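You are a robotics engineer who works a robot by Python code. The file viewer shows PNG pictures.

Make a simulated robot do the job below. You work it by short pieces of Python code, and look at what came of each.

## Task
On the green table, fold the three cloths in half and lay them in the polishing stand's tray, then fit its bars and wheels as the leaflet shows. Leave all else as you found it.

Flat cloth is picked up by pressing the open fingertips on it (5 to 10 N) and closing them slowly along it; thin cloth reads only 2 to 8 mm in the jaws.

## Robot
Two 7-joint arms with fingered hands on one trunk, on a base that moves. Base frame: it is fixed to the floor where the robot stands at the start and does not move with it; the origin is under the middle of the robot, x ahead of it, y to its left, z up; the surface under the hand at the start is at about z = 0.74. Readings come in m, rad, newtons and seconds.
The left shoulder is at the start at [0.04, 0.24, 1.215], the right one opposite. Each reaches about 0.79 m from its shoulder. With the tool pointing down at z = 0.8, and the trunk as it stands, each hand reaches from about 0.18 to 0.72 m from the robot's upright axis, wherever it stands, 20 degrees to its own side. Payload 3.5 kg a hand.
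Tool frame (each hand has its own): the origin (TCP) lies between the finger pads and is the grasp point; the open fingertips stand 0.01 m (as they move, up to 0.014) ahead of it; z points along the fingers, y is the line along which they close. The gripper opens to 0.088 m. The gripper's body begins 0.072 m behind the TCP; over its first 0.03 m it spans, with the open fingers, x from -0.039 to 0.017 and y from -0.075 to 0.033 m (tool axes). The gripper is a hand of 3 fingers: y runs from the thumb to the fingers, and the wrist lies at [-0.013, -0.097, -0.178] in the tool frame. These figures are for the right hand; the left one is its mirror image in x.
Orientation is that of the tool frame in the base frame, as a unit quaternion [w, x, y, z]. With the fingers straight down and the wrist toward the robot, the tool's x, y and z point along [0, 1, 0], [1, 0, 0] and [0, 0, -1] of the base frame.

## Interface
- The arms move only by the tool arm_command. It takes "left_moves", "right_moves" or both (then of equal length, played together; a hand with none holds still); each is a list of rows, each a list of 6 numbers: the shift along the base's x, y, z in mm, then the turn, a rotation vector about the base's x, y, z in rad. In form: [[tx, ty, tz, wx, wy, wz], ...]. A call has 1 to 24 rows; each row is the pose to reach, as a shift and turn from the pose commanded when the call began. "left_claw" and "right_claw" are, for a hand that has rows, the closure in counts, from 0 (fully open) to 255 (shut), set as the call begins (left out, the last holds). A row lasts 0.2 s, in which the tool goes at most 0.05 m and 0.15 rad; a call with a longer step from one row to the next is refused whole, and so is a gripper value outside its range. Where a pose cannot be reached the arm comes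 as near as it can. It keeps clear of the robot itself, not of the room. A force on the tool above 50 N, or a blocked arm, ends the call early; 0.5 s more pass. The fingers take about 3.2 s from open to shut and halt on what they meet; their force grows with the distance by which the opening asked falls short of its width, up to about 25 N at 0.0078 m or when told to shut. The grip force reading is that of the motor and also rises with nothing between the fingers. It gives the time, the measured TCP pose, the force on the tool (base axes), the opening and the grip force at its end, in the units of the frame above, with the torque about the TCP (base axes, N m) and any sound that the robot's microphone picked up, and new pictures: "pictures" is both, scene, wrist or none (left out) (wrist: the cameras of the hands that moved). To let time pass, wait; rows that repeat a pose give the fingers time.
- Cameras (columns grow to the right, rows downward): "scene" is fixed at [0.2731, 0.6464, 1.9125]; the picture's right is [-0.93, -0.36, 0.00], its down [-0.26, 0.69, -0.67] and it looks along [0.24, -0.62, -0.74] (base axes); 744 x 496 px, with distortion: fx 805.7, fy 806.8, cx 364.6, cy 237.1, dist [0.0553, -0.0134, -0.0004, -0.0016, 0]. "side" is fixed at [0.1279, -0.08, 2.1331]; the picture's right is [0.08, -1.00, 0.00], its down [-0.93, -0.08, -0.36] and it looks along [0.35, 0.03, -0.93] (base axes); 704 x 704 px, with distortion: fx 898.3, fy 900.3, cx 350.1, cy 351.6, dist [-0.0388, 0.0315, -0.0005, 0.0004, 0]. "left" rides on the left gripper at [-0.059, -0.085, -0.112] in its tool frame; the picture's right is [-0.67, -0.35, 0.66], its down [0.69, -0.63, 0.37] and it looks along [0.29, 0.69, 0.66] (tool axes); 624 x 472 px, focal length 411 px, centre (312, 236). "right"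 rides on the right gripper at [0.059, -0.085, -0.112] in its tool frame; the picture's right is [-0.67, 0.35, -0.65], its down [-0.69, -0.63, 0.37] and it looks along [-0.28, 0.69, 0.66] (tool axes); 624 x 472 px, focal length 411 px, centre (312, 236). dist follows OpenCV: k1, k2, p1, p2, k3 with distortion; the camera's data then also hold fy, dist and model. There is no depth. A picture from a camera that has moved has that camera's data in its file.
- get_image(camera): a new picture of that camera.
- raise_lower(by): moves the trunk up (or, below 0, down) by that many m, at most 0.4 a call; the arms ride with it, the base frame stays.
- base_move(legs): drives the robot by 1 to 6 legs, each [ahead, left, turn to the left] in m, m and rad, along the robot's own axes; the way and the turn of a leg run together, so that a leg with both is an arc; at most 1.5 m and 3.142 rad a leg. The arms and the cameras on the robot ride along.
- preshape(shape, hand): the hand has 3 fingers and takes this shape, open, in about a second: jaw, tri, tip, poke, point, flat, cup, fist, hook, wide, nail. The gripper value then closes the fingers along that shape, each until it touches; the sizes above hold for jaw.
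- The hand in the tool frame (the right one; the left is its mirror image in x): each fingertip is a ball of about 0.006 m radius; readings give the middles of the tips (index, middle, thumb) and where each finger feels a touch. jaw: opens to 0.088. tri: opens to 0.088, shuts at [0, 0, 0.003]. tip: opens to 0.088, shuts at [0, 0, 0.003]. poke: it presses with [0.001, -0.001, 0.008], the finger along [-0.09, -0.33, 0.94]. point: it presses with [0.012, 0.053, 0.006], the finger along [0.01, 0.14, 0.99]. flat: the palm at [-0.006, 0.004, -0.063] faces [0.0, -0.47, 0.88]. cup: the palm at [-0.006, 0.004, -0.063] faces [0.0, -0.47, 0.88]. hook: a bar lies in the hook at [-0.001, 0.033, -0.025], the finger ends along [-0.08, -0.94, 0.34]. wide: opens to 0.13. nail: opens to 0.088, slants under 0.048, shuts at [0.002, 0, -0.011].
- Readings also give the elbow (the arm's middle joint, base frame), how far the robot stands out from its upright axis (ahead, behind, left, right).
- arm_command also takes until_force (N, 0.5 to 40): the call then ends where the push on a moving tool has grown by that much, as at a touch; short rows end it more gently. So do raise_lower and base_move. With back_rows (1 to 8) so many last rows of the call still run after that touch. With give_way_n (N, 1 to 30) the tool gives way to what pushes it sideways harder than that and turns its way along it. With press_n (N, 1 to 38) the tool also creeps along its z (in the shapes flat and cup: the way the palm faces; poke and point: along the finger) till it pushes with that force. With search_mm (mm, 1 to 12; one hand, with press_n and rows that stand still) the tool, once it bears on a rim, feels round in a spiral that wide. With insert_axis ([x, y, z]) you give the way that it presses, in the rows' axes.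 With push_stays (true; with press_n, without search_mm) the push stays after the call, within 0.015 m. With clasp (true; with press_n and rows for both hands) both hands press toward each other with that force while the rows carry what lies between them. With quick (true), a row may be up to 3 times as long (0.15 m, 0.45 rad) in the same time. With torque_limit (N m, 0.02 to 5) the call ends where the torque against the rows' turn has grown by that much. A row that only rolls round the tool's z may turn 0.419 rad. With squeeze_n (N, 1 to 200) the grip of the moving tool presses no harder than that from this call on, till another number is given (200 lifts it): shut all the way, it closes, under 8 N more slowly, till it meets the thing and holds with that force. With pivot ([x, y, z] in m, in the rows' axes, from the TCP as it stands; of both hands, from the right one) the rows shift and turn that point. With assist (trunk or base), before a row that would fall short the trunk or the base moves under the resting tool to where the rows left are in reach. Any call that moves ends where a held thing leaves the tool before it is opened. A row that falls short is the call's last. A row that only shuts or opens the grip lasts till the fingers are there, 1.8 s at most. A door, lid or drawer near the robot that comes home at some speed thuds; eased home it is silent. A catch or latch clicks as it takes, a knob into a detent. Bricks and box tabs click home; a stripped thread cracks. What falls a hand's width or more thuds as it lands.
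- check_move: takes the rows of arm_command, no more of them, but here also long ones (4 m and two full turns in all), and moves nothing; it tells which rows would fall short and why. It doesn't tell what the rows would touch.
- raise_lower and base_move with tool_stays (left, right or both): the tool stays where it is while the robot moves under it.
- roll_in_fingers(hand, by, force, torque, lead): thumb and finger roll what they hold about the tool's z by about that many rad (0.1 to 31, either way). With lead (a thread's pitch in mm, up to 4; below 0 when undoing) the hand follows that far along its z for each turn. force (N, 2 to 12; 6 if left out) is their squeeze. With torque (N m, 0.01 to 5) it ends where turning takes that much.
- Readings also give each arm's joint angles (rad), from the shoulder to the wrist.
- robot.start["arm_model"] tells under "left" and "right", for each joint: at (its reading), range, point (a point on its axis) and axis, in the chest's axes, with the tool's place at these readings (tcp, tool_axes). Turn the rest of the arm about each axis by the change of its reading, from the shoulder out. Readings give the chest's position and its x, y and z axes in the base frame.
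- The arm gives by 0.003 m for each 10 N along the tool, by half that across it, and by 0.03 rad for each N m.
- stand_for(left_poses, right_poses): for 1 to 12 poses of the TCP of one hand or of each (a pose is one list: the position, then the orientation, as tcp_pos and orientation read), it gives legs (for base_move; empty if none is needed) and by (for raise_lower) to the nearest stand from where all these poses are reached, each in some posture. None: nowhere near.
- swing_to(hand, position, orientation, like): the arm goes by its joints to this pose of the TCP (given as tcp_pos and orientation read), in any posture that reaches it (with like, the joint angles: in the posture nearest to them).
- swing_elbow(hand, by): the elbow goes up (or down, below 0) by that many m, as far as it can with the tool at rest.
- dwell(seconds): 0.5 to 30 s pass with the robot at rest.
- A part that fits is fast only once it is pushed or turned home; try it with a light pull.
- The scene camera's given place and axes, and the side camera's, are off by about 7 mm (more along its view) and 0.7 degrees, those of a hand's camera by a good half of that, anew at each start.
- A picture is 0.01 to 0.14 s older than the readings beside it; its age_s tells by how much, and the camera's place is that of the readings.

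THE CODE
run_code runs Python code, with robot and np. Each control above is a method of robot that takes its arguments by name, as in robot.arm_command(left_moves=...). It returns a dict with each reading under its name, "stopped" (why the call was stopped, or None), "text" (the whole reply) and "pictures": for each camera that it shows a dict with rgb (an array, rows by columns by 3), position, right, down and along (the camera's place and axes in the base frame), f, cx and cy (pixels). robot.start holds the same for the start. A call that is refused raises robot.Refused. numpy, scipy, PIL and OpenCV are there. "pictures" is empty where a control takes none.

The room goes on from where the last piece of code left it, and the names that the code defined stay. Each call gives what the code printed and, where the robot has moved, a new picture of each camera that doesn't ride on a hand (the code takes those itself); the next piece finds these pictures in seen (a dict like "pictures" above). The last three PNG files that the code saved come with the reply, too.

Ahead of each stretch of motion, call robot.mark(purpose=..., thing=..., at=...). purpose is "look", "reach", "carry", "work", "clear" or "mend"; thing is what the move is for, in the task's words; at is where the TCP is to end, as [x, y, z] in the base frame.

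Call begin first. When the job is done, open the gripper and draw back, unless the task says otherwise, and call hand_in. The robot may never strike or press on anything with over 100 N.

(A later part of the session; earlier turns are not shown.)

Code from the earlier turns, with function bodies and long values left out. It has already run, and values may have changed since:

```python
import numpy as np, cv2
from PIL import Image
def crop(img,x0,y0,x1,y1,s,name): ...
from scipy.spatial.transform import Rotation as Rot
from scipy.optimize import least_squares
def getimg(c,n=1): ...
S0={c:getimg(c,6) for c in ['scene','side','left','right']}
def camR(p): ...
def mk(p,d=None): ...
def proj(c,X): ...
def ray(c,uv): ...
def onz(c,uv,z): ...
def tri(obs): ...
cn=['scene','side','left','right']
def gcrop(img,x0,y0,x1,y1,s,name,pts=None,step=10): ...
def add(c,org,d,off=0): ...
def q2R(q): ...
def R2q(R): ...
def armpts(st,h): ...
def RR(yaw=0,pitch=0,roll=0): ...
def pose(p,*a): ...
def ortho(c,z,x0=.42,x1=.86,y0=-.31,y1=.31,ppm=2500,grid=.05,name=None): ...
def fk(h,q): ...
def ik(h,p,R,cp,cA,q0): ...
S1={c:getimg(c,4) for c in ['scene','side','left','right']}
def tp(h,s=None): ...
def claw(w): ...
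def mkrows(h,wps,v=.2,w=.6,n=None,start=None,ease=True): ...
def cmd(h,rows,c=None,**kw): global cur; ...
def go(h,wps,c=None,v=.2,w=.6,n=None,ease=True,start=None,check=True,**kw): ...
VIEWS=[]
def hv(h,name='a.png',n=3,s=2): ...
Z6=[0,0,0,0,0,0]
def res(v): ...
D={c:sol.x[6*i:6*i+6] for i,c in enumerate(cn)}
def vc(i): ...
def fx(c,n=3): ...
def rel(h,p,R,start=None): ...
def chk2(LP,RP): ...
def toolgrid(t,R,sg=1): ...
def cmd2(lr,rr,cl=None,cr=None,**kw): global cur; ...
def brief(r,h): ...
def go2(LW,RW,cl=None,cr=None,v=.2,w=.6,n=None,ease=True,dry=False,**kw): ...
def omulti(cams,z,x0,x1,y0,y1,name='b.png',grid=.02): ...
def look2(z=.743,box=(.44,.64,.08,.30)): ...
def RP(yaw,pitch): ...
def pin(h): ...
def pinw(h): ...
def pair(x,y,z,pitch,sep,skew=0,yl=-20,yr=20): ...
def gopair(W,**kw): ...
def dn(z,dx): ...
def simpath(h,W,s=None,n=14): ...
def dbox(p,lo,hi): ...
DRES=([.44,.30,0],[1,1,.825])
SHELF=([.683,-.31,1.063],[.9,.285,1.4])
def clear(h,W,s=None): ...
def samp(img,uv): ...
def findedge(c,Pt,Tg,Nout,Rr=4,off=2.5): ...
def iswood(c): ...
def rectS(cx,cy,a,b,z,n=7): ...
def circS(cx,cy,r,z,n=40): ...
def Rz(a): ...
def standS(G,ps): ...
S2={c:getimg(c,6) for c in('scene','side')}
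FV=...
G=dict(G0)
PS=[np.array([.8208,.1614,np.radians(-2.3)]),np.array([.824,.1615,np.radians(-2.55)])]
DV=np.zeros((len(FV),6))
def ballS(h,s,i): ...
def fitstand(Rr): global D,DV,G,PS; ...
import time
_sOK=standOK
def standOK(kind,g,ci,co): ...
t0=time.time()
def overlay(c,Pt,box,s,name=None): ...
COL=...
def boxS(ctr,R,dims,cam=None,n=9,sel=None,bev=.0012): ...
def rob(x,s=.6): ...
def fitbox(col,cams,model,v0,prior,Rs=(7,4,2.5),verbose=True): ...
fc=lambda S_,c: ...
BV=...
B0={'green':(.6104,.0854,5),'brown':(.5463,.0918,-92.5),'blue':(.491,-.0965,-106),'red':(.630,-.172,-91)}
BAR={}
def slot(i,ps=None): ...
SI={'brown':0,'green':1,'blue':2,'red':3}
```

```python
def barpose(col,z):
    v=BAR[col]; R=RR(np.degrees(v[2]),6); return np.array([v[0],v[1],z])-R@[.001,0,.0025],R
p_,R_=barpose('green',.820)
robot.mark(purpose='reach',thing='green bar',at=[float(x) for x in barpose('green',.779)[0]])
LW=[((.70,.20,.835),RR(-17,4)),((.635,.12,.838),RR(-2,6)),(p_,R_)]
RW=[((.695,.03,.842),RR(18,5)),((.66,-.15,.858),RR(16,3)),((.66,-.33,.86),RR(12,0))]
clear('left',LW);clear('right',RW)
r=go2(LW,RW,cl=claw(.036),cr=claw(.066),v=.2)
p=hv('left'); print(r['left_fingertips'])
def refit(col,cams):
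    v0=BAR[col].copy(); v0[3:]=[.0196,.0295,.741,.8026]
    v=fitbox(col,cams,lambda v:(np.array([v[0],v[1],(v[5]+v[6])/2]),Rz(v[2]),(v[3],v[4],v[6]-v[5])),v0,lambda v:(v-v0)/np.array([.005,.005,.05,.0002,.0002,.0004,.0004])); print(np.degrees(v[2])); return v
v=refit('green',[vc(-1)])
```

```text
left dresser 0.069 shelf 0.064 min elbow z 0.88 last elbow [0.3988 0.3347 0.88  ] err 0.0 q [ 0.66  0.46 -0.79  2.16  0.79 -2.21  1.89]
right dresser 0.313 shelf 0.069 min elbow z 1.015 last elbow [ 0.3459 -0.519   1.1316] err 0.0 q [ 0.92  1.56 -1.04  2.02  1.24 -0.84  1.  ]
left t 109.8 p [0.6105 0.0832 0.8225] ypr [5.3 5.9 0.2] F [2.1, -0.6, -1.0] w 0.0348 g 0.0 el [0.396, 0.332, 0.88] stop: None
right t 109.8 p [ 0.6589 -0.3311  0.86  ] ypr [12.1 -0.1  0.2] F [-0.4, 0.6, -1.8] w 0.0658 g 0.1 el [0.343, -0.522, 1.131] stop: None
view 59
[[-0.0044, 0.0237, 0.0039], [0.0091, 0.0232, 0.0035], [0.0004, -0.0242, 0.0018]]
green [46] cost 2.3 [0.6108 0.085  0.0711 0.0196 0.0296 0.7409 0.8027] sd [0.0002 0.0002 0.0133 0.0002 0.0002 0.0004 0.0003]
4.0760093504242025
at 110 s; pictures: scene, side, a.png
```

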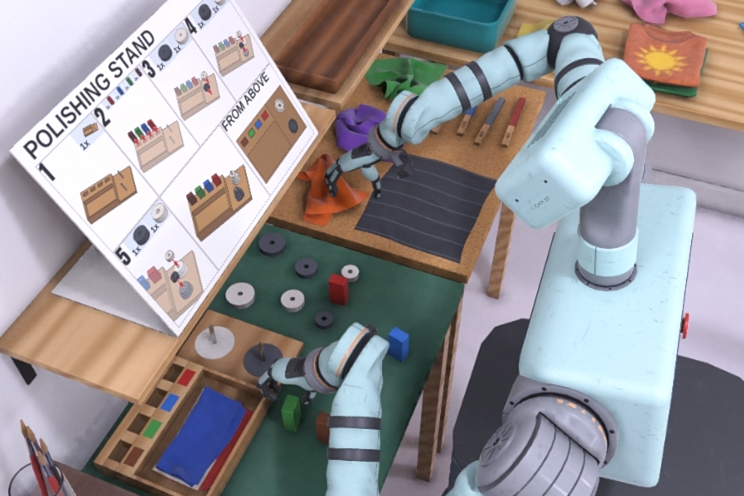

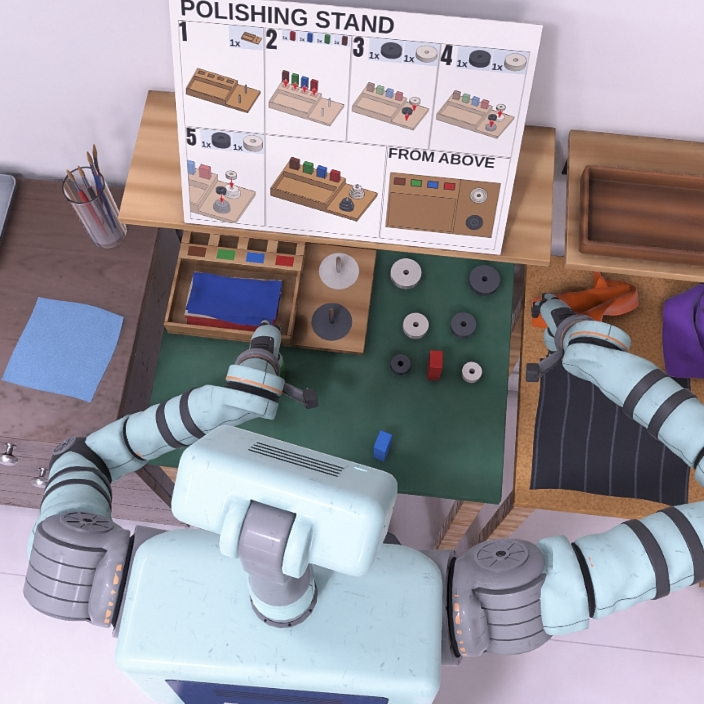

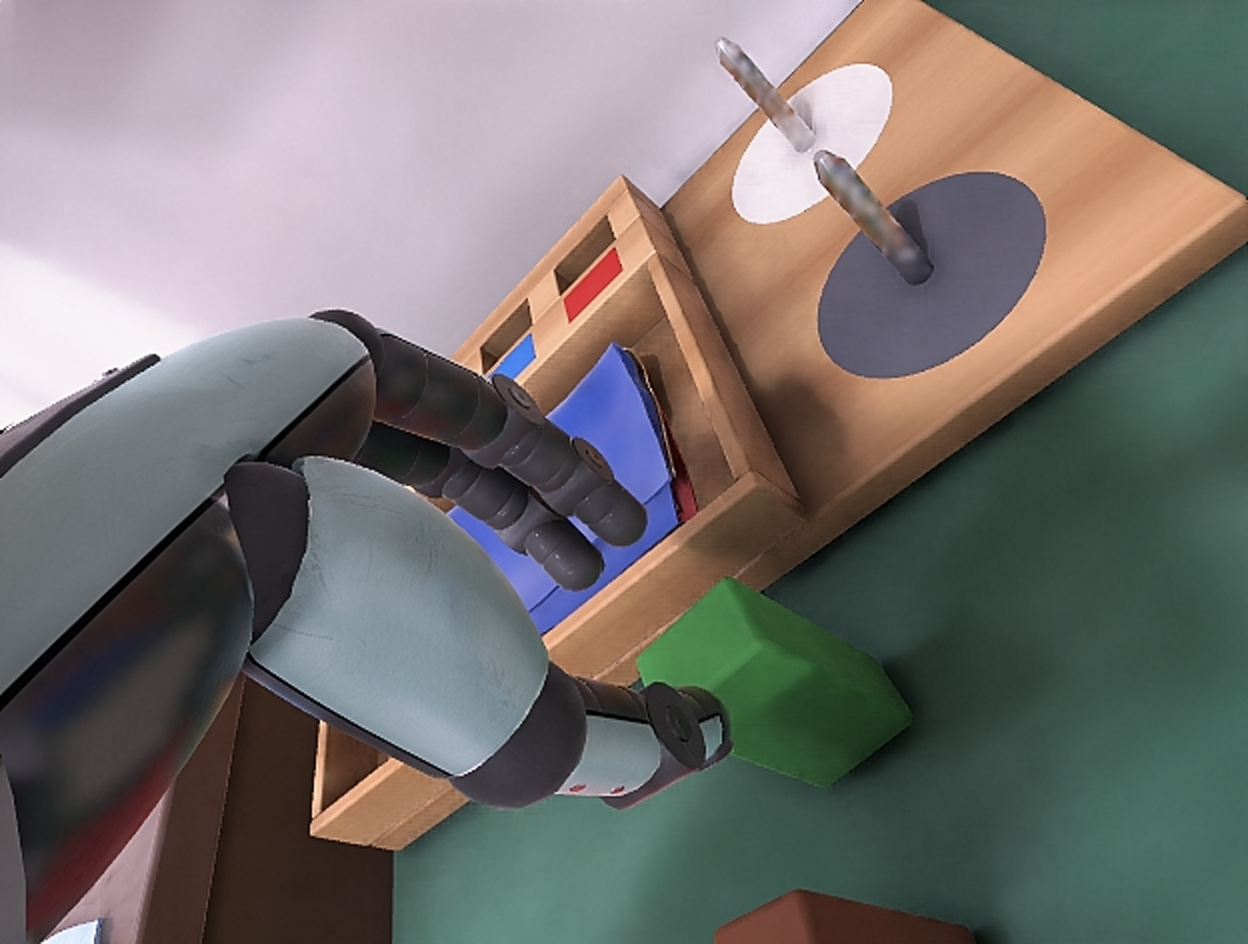

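```python
BAR['green']=(BAR['green']+v)/2
p_,R_=barpose('green',.780)
r=go('left',[(p_,R_)],v=.08)
r=cmd('left',[Z6],c=255,squeeze_n=12); print(r['left_fingertips'])
p=hv('left')
def heldfit(col,vi,T0=None,sp=.002,sr=.05,Rs=(9,5,2.5)):
    h,pic,s=VIEWS[vi]; t,R=tp(h,s); c=vc(vi); c0,R0=T0
    model=lambda v:(t+R@(c0+v[:3]),R@Rot.from_rotvec(v[3:6]).as_matrix()@R0,(.0196,.0295,.0617))
    f=np.array(s[h+'_fingertips'])
    def prior(v):
        Rb=Rot.from_rotvec(v[3:6]).as_matrix()@R0; d=(f-(c0+v[:3]))@Rb[:,0]
        return np.r_[v[:3]/sp,v[3:]/sr,((d[0]+d[1])/2+d[2])/2/.0008]
    v=fitbox(col,[c],model,np.zeros(6),prior,Rs=Rs); ctr,Rb,_=model(v)
    print(' centre',ctr,'bottom',ctr-Rb[:,2]*.0308,'ypr',Rot.from_matrix(Rb).as_euler('ZYX',degrees=True).round(2))
    return (c0+v[:3],Rot.from_rotvec(v[3:6]).as_matrix()@R0),boxS(*model(v),cam=c['t'])[0]
def bar_in_tool(col):
    t,R=tp('left'); v=BAR[col]; return R.T@(np.array([v[0],v[1],.7718])-t),R.T@Rz(v[2])
HB,Pt=heldfit('green',-1,bar_in_tool('green'))
_=overlay(vc(-1),Pt,(220,160,500,440),4,'a.png')
```

```text
left t 111.0 p [0.6107 0.0848 0.782 ] ypr [ 4.6  5.8 -0.1] F [-0.6, 0.0, -1.8] w 0.0348 g 0.0 el [0.388, 0.348, 0.882] stop: None
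left t 112.5 p [0.6107 0.0848 0.782 ] ypr [ 4.7  5.8 -0.1] F [-0.5, 0.0, -1.8] w 0.0159 g 12.0 el [0.388, 0.348, 0.882] stop: None
    left_mean force : [-0.55, 0.03, -1.7]
    left_touch : [[-0.0049, 0.0077, 0.0034], [0.0096, 0.0078, 0.0034], [0.0005, -0.0111, 0.0017]]
[[-0.0059, 0.0122, 0.0032], [0.0097, 0.0124, 0.0028], [0.0, -0.0161, 0.0028]]
view 60
green [34] cost 1.3 [ 0.0002 -0.0017  0.0003 -0.0227  0.0019 -0.0252] sd [0.0003 0.0005 0.0006 0.0096 0.0066 0.0146]
 centre [0.6094 0.0853 0.7713] bottom [0.6101 0.0853 0.7405] ypr [ 5.95 -1.3  -0.05]
at 113 s; pictures: scene, side, a.png
```

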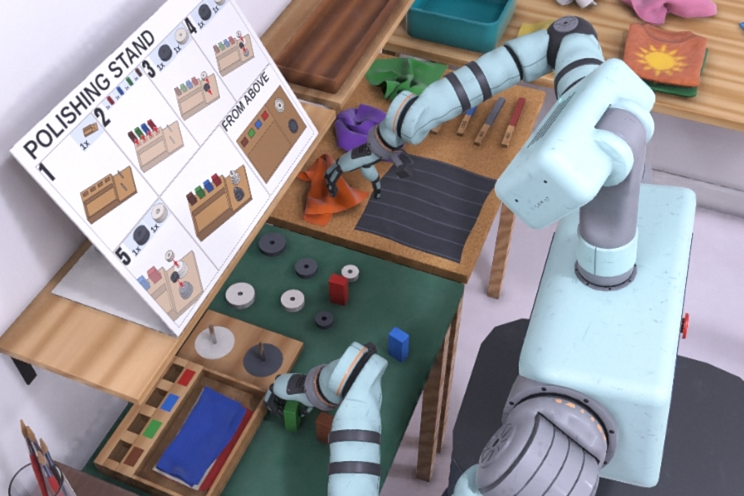

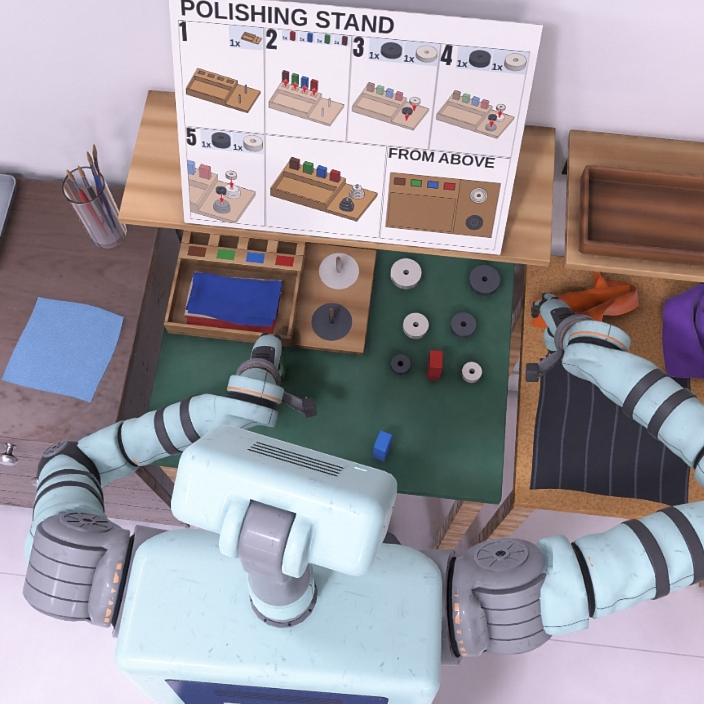

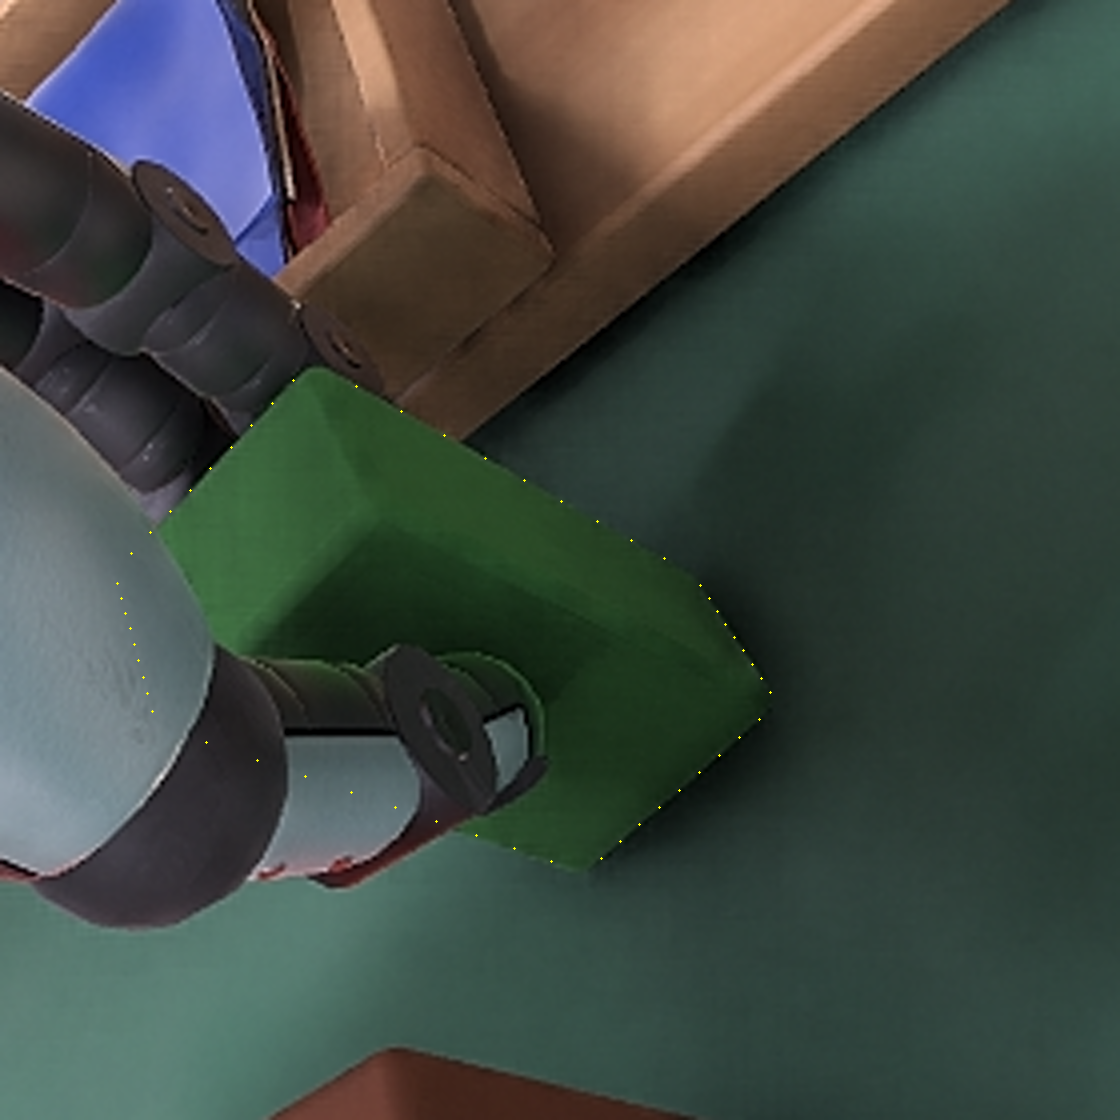

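```python
def barto(bottom,yaw,pitch=0):
    Rb=Rot.from_euler('z',yaw,degrees=True).as_matrix()@Rot.from_euler('y',-pitch,degrees=True).as_matrix()
    Rt=Rb@HB[1].T; return np.array(bottom)+Rb[:,2]*.0308-Rt@HB[0],Rt
SY=np.degrees(PS[1][2]); s_=slot(1)
W=[barto((.611,.086,.765),5.5,1),barto((.62,.092,.797),4,2),barto((.69,.128,.805),1,5),barto((.78,.172,.799),-2,4),barto(s_+[0,0,.007],SY)]
clear('left',W)
robot.mark(purpose='carry',thing='green bar',at=[float(x) for x in barto(s_+[0,0,-.0235],SY)[0]])
r=go('left',W,v=.14)
p=hv('left')
HB,Pt=heldfit('green',-1,HB)
def refstand(cams,ps0=None,Rs=(6,3),sp=.003,free_z=False):
    ps=np.r_[PS[1] if ps0 is None else ps0]; p0=ps.copy()
    for Rr in Rs:
        M=[]
        for c in cams:
            fixed=c['K'][0,0]>600; Pt,T,N,kind=standS(G,ps); q,n,g,ci,co,ok=findedge(c,Pt,T,N,2 if fixed else Rr,2 if fixed else 2.5); ok&=standOK(kind,g,ci,co); M.append((ok,q[ok],n[ok]))
        sol=least_squares(lambda v:np.concatenate([rob(((proj(c,standS(G,v)[0][ok])-q)*n).sum(1)) for c,(ok,q,n) in zip(cams,M)]+[(v-p0)/[sp,sp,.01]]),ps,x_scale=.001); ps=sol.x
    print('stand',[int(m[0].sum()) for m in M],round(sol.cost,1),ps[:2],round(np.degrees(ps[2]),2)); return ps
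ps=refstand([vc(-1)]); print(slot(1,ps))
_=overlay(vc(-1),np.vstack([Pt,standS(G,ps)[0]]),(220,60,560,460),3,'b.png')
```

```text
left dresser 0.073 shelf 0.062 min elbow z 0.882 last elbow [0.4784 0.3642 0.9838] err 0.0 q [ 1.03  0.67 -0.72  1.36  0.94 -1.28  1.05]
left t 115.6 p [0.8276 0.1855 0.8293] ypr [-4.   4.5 -0.4] F [-0.1, 0.4, -3.0] w 0.0162 g 11.6 el [0.476, 0.368, 0.985] stop: None
    left_touch : [[-0.0049, 0.0078, 0.0027], [0.009, 0.0083, 0.0024], [0.0002, -0.0121, 0.0017]]
view 61
green [37] cost 0.6 [-0.0002 -0.0004 -0.0002 -0.0012 -0.0016 -0.0025] sd [0.0003 0.0005 0.0006 0.0094 0.0065 0.0137]
 centre [0.8257 0.1859 0.8188] bottom [0.8257 0.1857 0.788 ] ypr [-2.69  0.   -0.46]
stand [177] 9.4 [0.8246 0.161 ] -2.68
[0.8258 0.1859 0.7808]
at 116 s; pictures: scene, side, a.png, b.png
```

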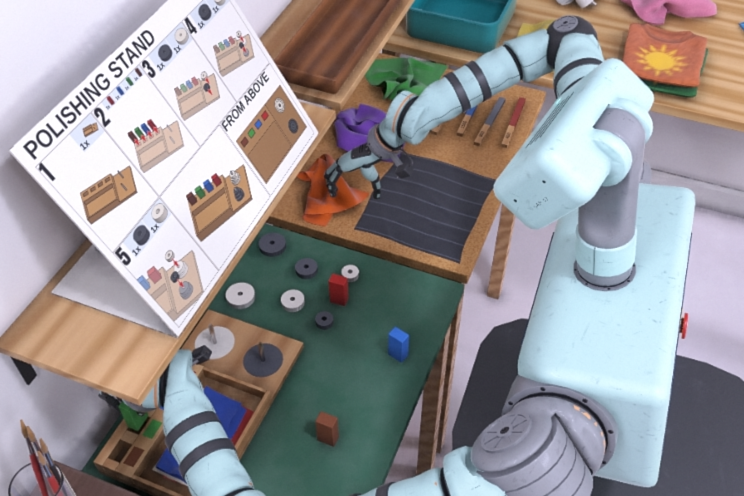

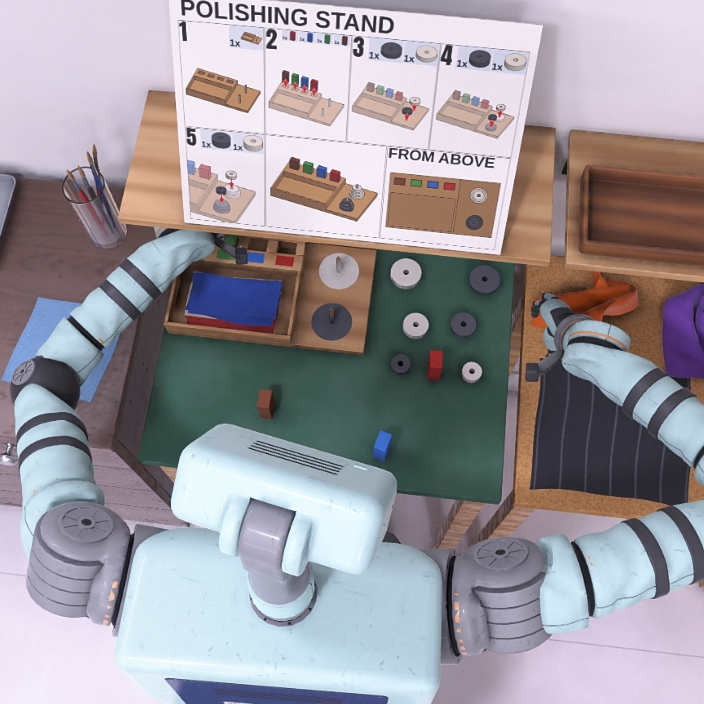

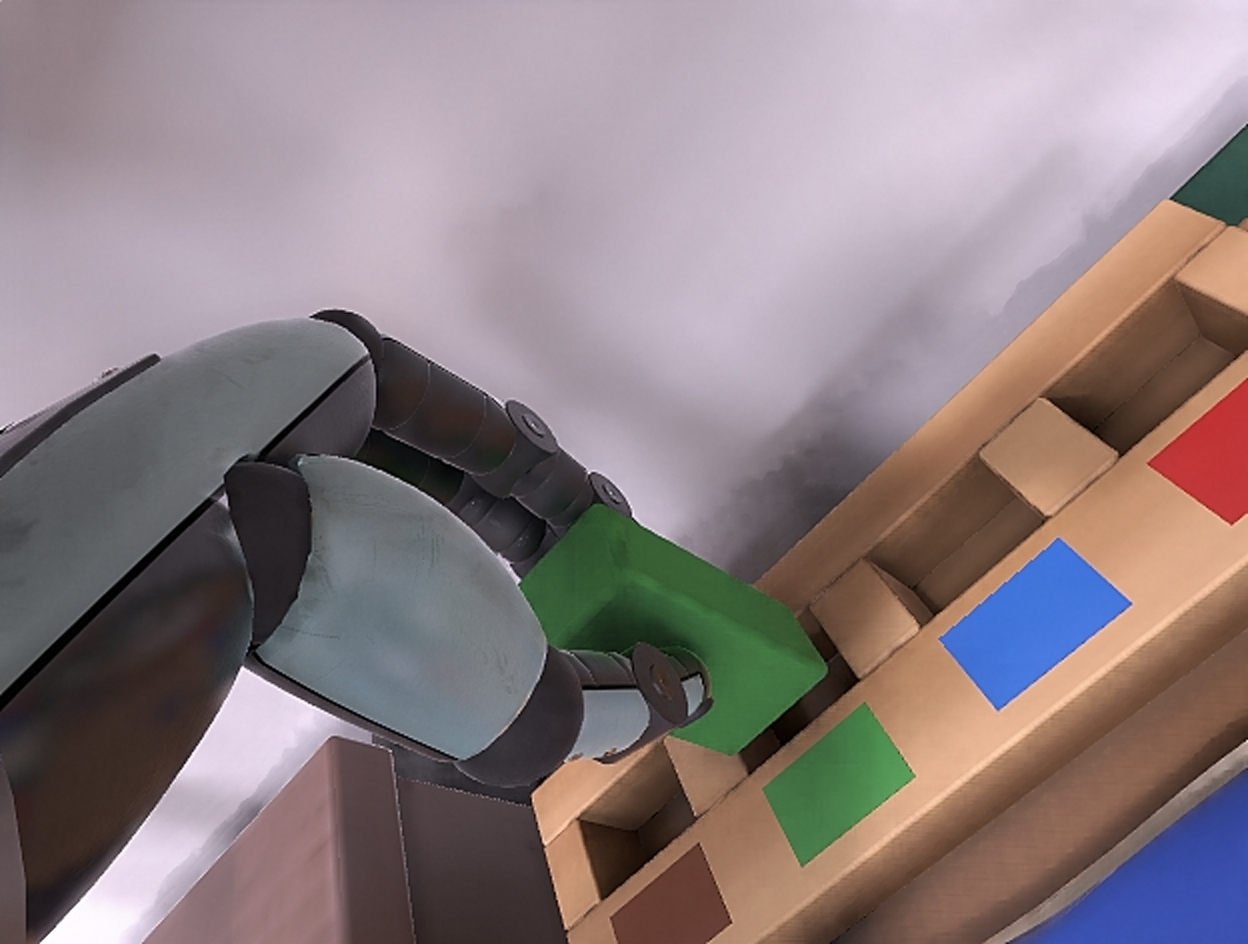

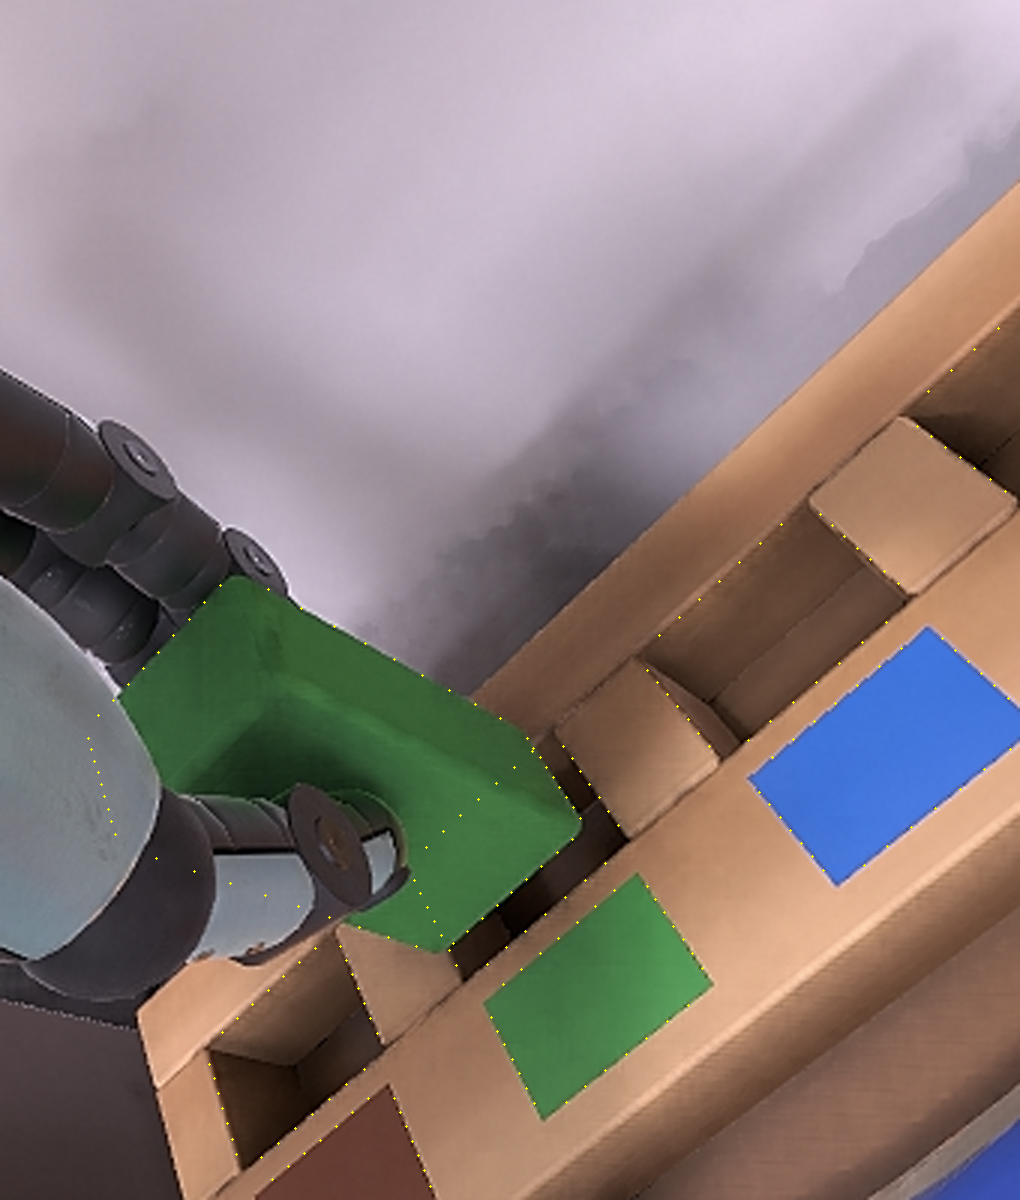

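```python
def bar_now():
    t,R=tp('left'); Rb=R@HB[1]; c=t+R@HB[0]; return c-Rb[:,2]*.0308,Rb
def insert(tgt,yaw):
    b,Rb=bar_now(); t,R=tp('left')
    W=[barto([tgt[0],tgt[1],min(b[2]-.002,.7835)],yaw),barto([tgt[0],tgt[1],.7545],yaw)]
    rows=[rel('left',*W[0])]
    a=np.array(rows[0]); e=np.array(rel('left',*W[1]))
    rows+=[list(a+(e-a)*k/6) for k in range(1,7)]
    r=cmd('left',rows,until_force=6); print('bottom',bar_now()[0]); return r
robot.mark(purpose='work',thing='green bar',at=[.8276,.1857,.798])
r=insert(slot(1,ps),np.degrees(ps[2]))
p=hv('left')
```

```text
left t 117.4 p [0.8275 0.1849 0.7973] ypr [-4.1  4.9  0.4] F [3.0, 1.3, 1.2] w 0.0159 g 12.0 el [0.472, 0.36, 0.973] stop: None
    left_touch : [[-0.0036, 0.008, 0.0036], [0.0096, 0.0091, 0.0033], [0.0018, -0.0115, 0.0017]]
bottom [0.826  0.1857 0.756 ]
view 62
at 117 s; pictures: scene, side, a.png
```

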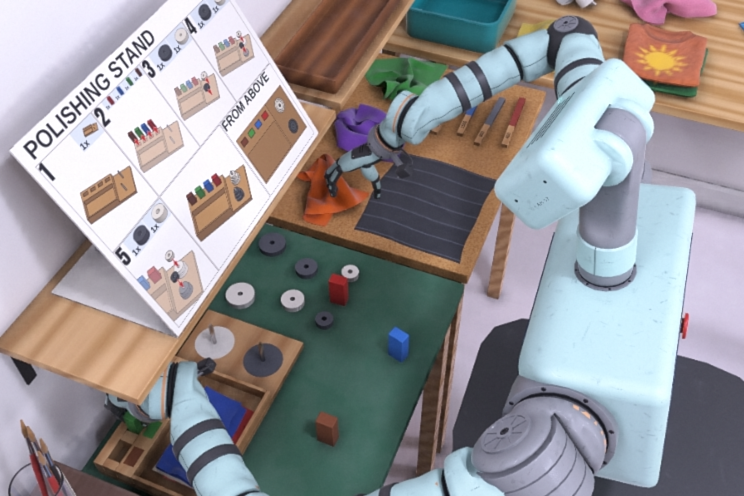

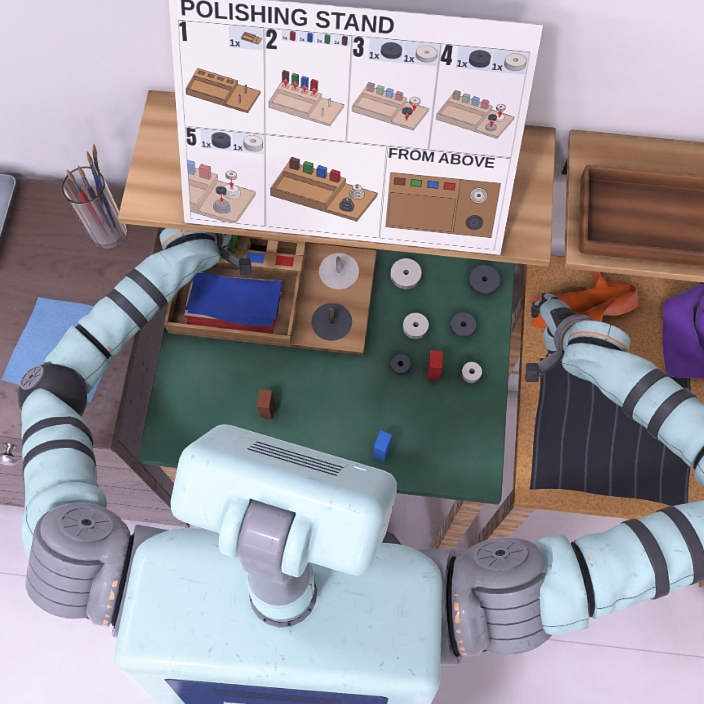

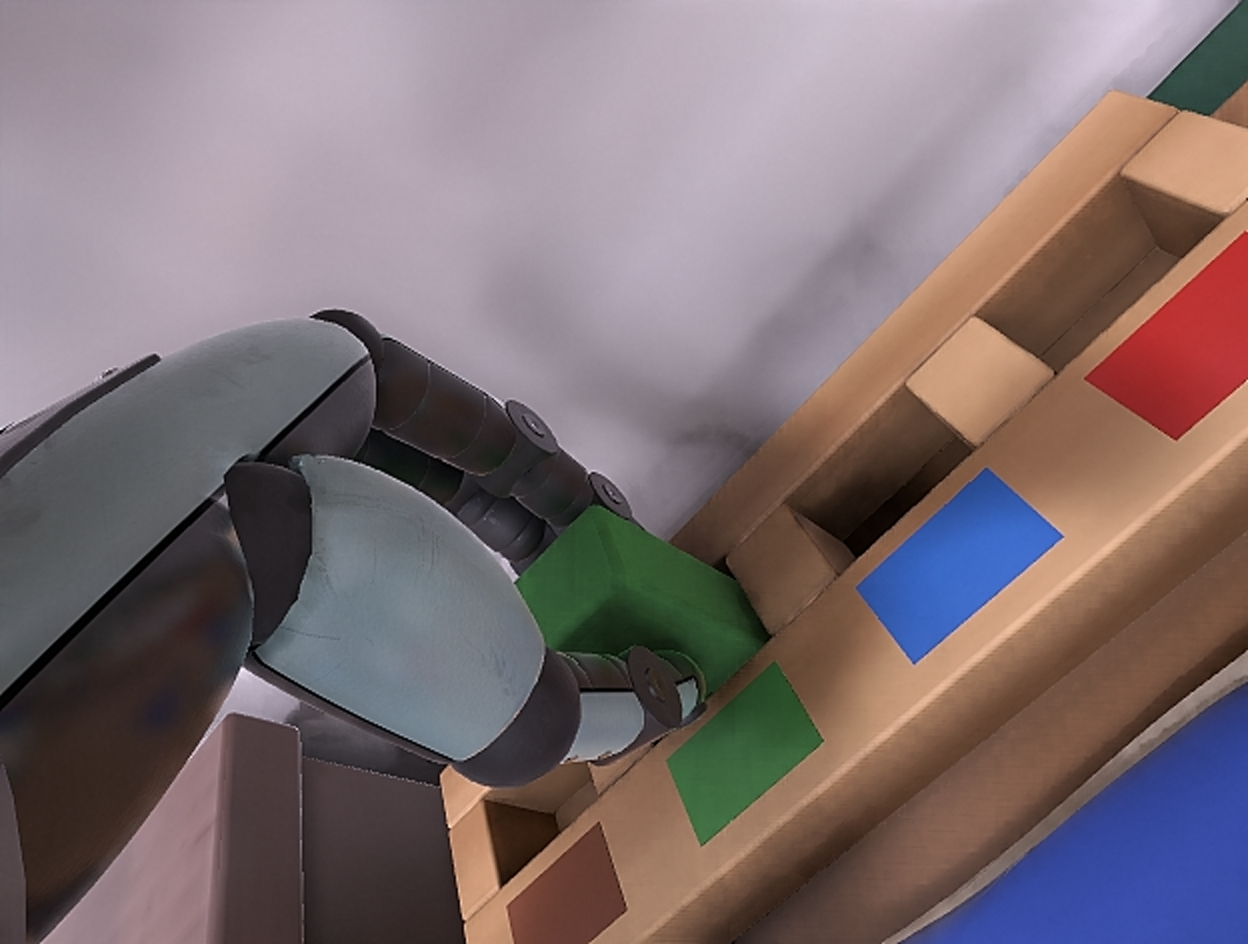

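```python
def release_and_go(col,mid):
    t,R=tp('left')
    robot.mark(purpose='clear',thing=last+' bar',at=[float(t[0]),float(t[1]),.83])
    cmd('left',[Z6],c=claw(.036))
    p_,R_=barpose(col,.820)
    W=[(t+[-.0015,0,.016],RR(-3,8)),(t+[-.003,0,.033],RR(-3,13)),(t+[-.06,-.002,.040],RR(-10,15))]+mid+[(p_+[0,0,.014],R_),(p_,R_)]
    clear('left',W)
    robot.mark(purpose='reach',thing=col+' bar',at=[float(x) for x in barpose(col,.78)[0]])
    return go('left',W,v=.17,w=.62)
last='green'
r=release_and_go('brown',[((.65,.14,.846),RR(-55,10))])
p=hv('left'); v=refit('brown',[vc(-1)])
```

```text
left t 118.8 p [0.8276 0.1847 0.796 ] ypr [-4.1  4.8  0.4] F [0.8, 0.3, -2.0] w 0.0319 g 0.1 el [0.472, 0.36, 0.972] stop: None
    left_mean force : [1.45, 0.74, -0.6]
left dresser 0.138 shelf 0.081 min elbow z 0.962 last elbow [0.4267 0.456  1.0232] err 0.0002 q [ 0.94  1.06 -1.04  2.06  1.85 -0.98 -0.37]
left t 123.0 p [0.5462 0.0924 0.8224] ypr [-93.    6.1  -0.2] F [0.9, 0.4, -0.9] w 0.0319 g 0.1 el [0.421, 0.456, 1.02] stop: None
view 63
brown [45] cost 0.6 [ 0.5487  0.0922 -1.6242  0.0196  0.0295  0.741   0.8027] sd [0.0001 0.0002 0.012  0.0002 0.0001 0.0004 0.0003]
-93.06250848303297
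at 123 s; pictures: scene, side, a.png
```

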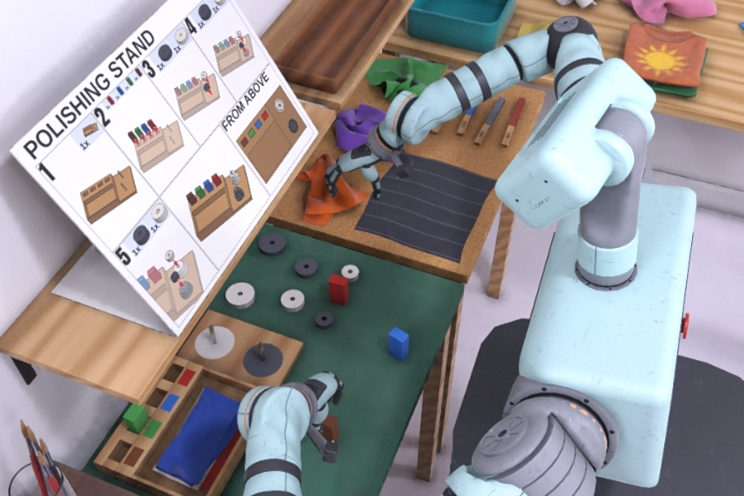

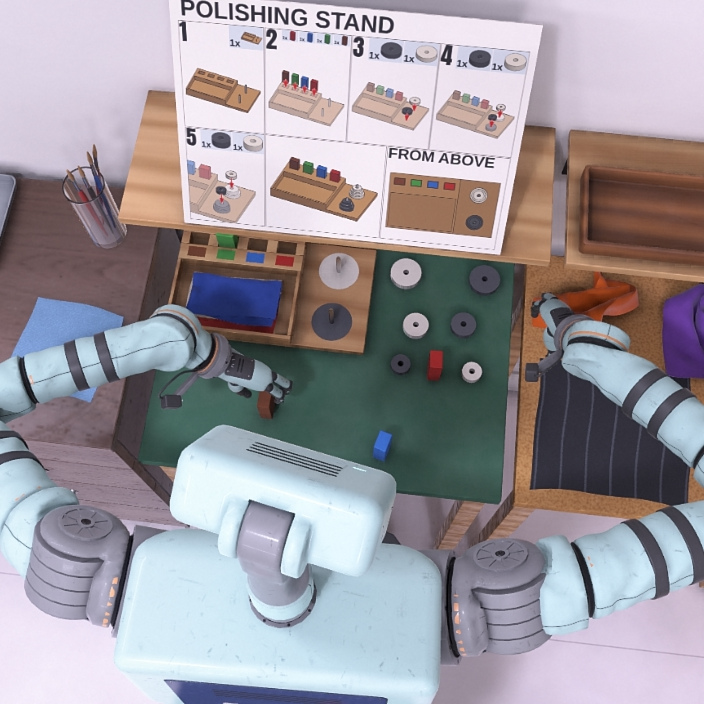

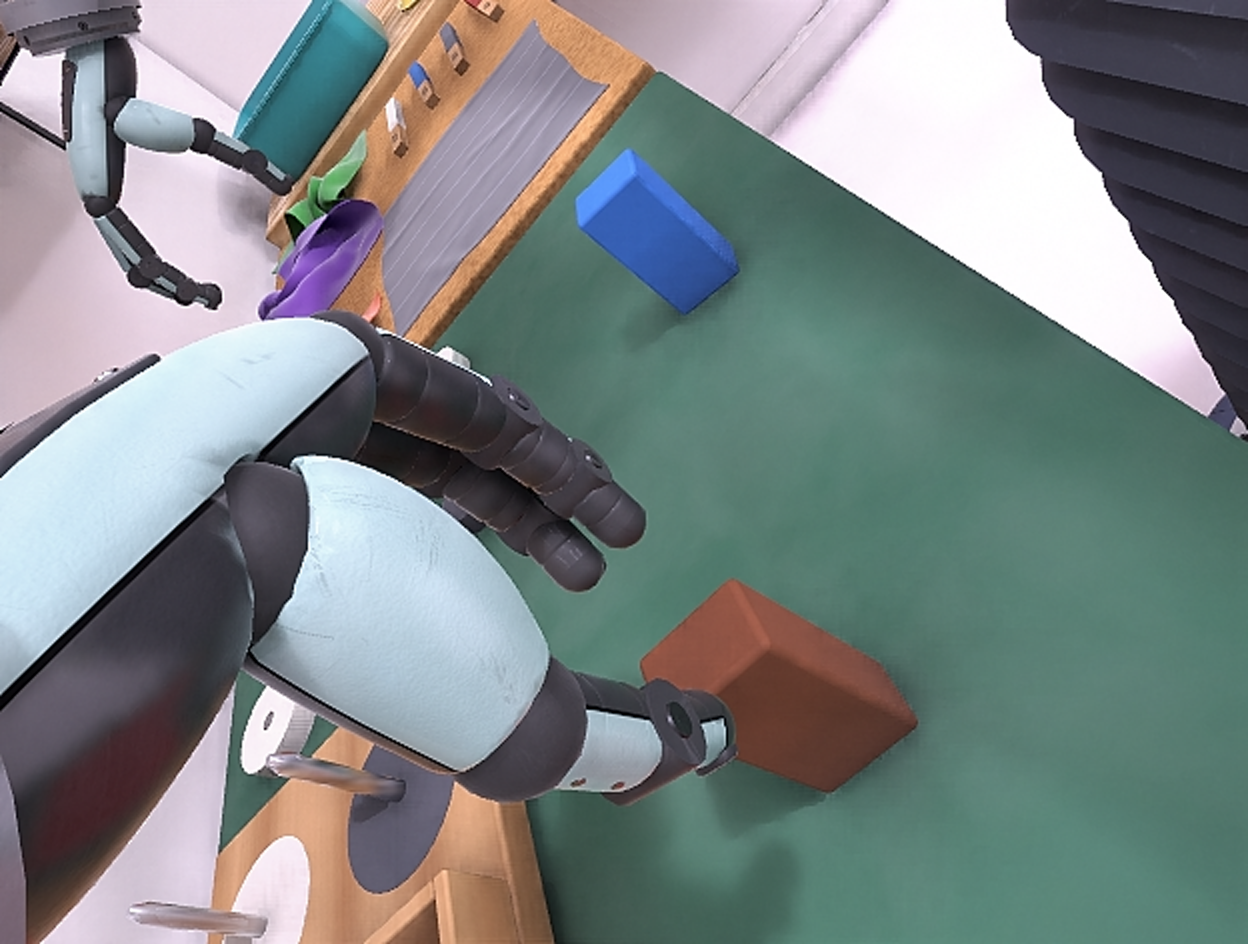

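```python
def grab(col,v):
    global HB,Pt
    BAR[col]=(BAR[col]+v)/2
    p_,R_=barpose(col,.780)
    go('left',[(p_,R_)],v=.08)
    r=cmd('left',[Z6],c=255,squeeze_n=12); print(r['left_fingertips'])
    hv('left',None); T0=bar_in_tool(col)
    HB,Pt=heldfit(col,-1,T0); overlay(vc(-1),Pt,(220,160,500,440),3,'a.png')
grab('brown',v)
BAR['blue']=refit('blue',[vc(63),fc(S2,'side'),fc(S2,'scene')])
```

```text
left t 124.2 p [0.547  0.0931 0.7826] ypr [-92.9   5.8   0.1] F [2.2, -0.9, -0.5] w 0.0319 g 0.2 el [0.415, 0.45, 0.998] stop: None
left t 125.4 p [0.547  0.0932 0.7825] ypr [-92.9   5.8   0.1] F [1.4, -0.7, -0.8] w 0.0148 g 11.8 el [0.415, 0.45, 0.998] stop: None
    left_mean force : [1.98, -0.9, -0.44]
    left_touch : [[-0.0052, 0.0102, 0.003], [0.0091, 0.0104, 0.0031], [-0.0005, -0.0093, 0.0038]]
[[-0.0041, 0.014, 0.0031], [0.0088, 0.0144, 0.0026], [0.0, -0.0132, 0.0037]]
view 64
brown [37] cost 0.7 [ 0.0004  0.0001 -0.0003 -0.0215 -0.0005 -0.0157] sd [0.0003 0.0005 0.0006 0.0095 0.0068 0.0137]
 centre [0.5484 0.0919 0.7721] bottom [0.5483 0.0913 0.7413] ypr [-92.02  -1.23  -0.13]
blue [54, 46, 54] cost 19.8 [ 0.494  -0.0966 -1.8695  0.0196  0.0295  0.741   0.8025] sd [0.0001 0.0003 0.0177 0.0002 0.0002 0.0003 0.0002]
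-107.11714709655715
at 125 s; pictures: scene, side, a.png
```

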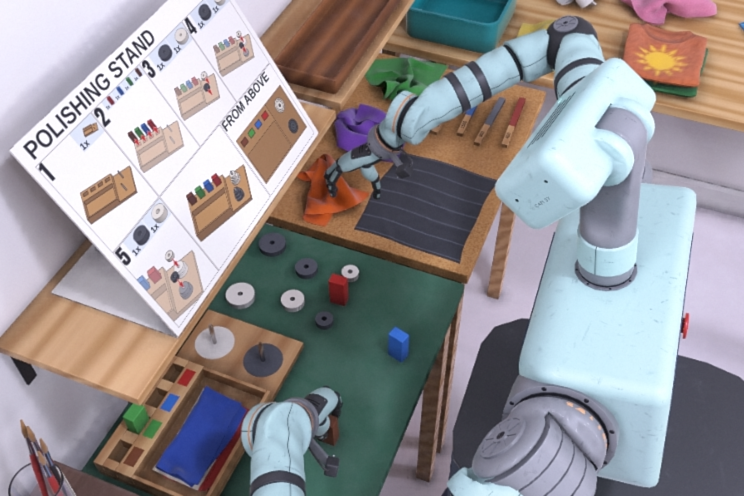

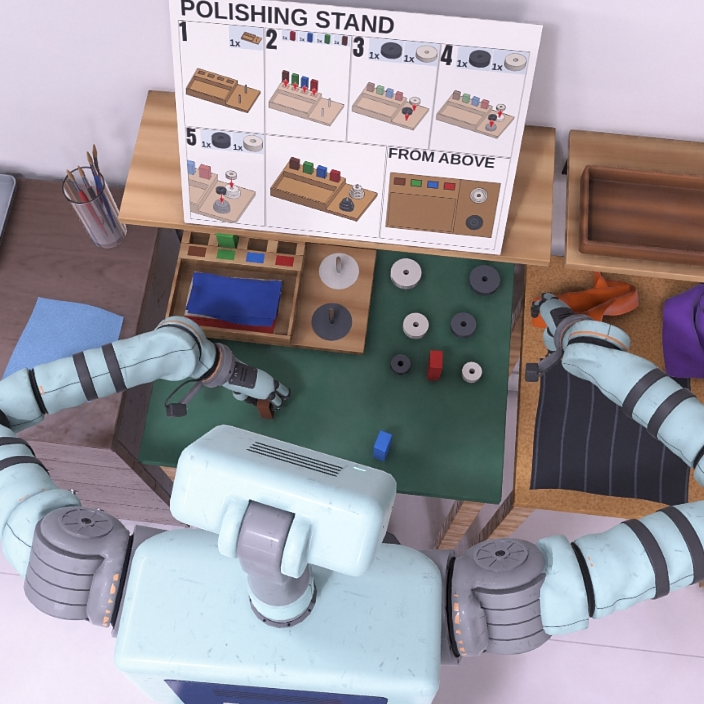

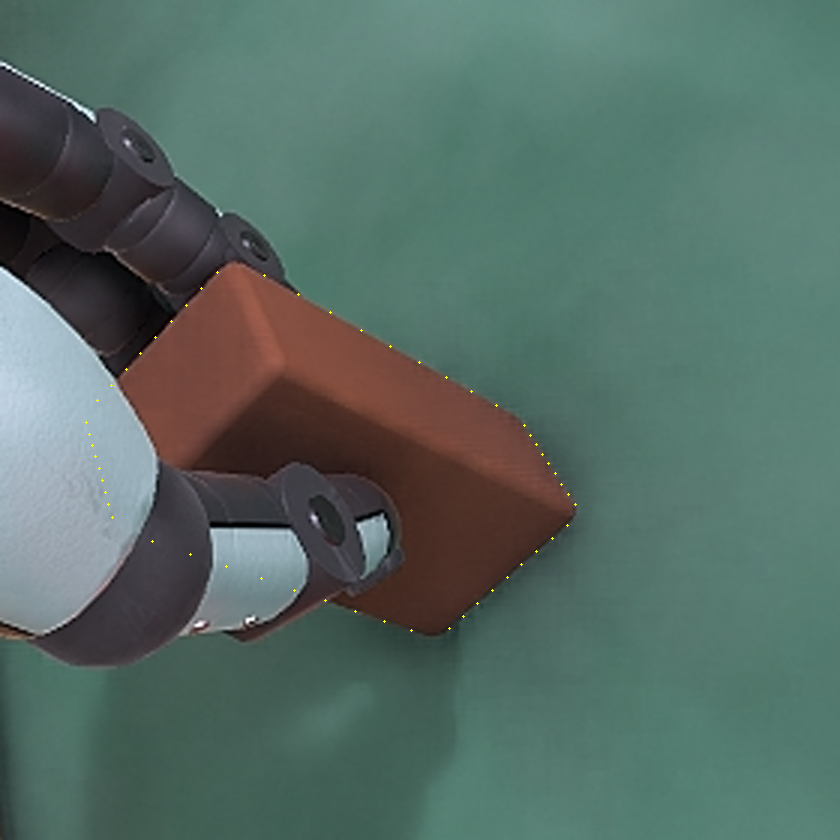

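```python
bk=tri([(fc(S0,'left'),(113.5,113)),(fc(S1,'left'),(14,132)),(fc(S0,'scene'),(32,380))]); print('bracket foot',bk,proj(fc(S0,'left'),bk),proj(fc(S0,'scene'),bk))
def carrybar(col,W0):
    global HB,ps
    s_=slot(SI[col],ps); SY=np.degrees(ps[2])
    W=W0+[barto(s_+[-.045,-.004,.018],SY-2,4),barto(s_+[0,0,.0065],SY)]
    clear('left',W)
    robot.mark(purpose='carry',thing=col+' bar',at=[float(x) for x in barto(s_+[0,0,-.0245],SY)[0]])
    go('left',W,v=.15,w=.62)
    hv('left',None)
    HB,Pt=heldfit(col,-1,HB); ps=refstand([vc(-1)],ps); print('slot',slot(SI[col],ps))
    overlay(vc(-1),np.vstack([Pt,standS(G,ps)[0]]),(220,100,600,460),3,'a.png')
if bk[2]>.93 and bk[0]>.865:
    carrybar('brown',[barto((.549,.092,.765),-91,0),barto((.58,.125,.797),-68,2),barto((.68,.195,.805),-25,5)])
```

```text
bracket foot [0.9055 0.253  0.9659] [113.2343 112.8854] [ 32.0446 380.0263]
left dresser 0.163 shelf 0.063 min elbow z 0.998 last elbow [0.469  0.3978 1.0047] err 0.0 q [ 1.03  0.81 -0.79  1.36  1.02 -1.16  1.  ]
left t 129.9 p [0.8272 0.2335 0.8284] ypr [-3.5  4.6  0.1] F [1.1, -2.5, -3.0] w 0.0145 g 11.8 el [0.466, 0.398, 1.003] stop: None
    left_touch : [[-0.005, 0.0106, 0.0034], [0.0087, 0.0108, 0.0032], [-0.0008, -0.0088, 0.0035]]
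view 65
brown [30] cost 1.7 [-0.0017 -0.0005  0.0003  0.0093 -0.0003 -0.0201] sd [0.0003 0.0005 0.0006 0.0098 0.0075 0.0158]
 centre [0.8277 0.2332 0.8176] bottom [0.8274 0.2331 0.7868] ypr [-1.49  0.53 -0.3 ]
stand [111] 5.1 [0.8244 0.1611] -2.63
slot [0.8278 0.2359 0.7808]
at 130 s; pictures: scene, side, a.png
```

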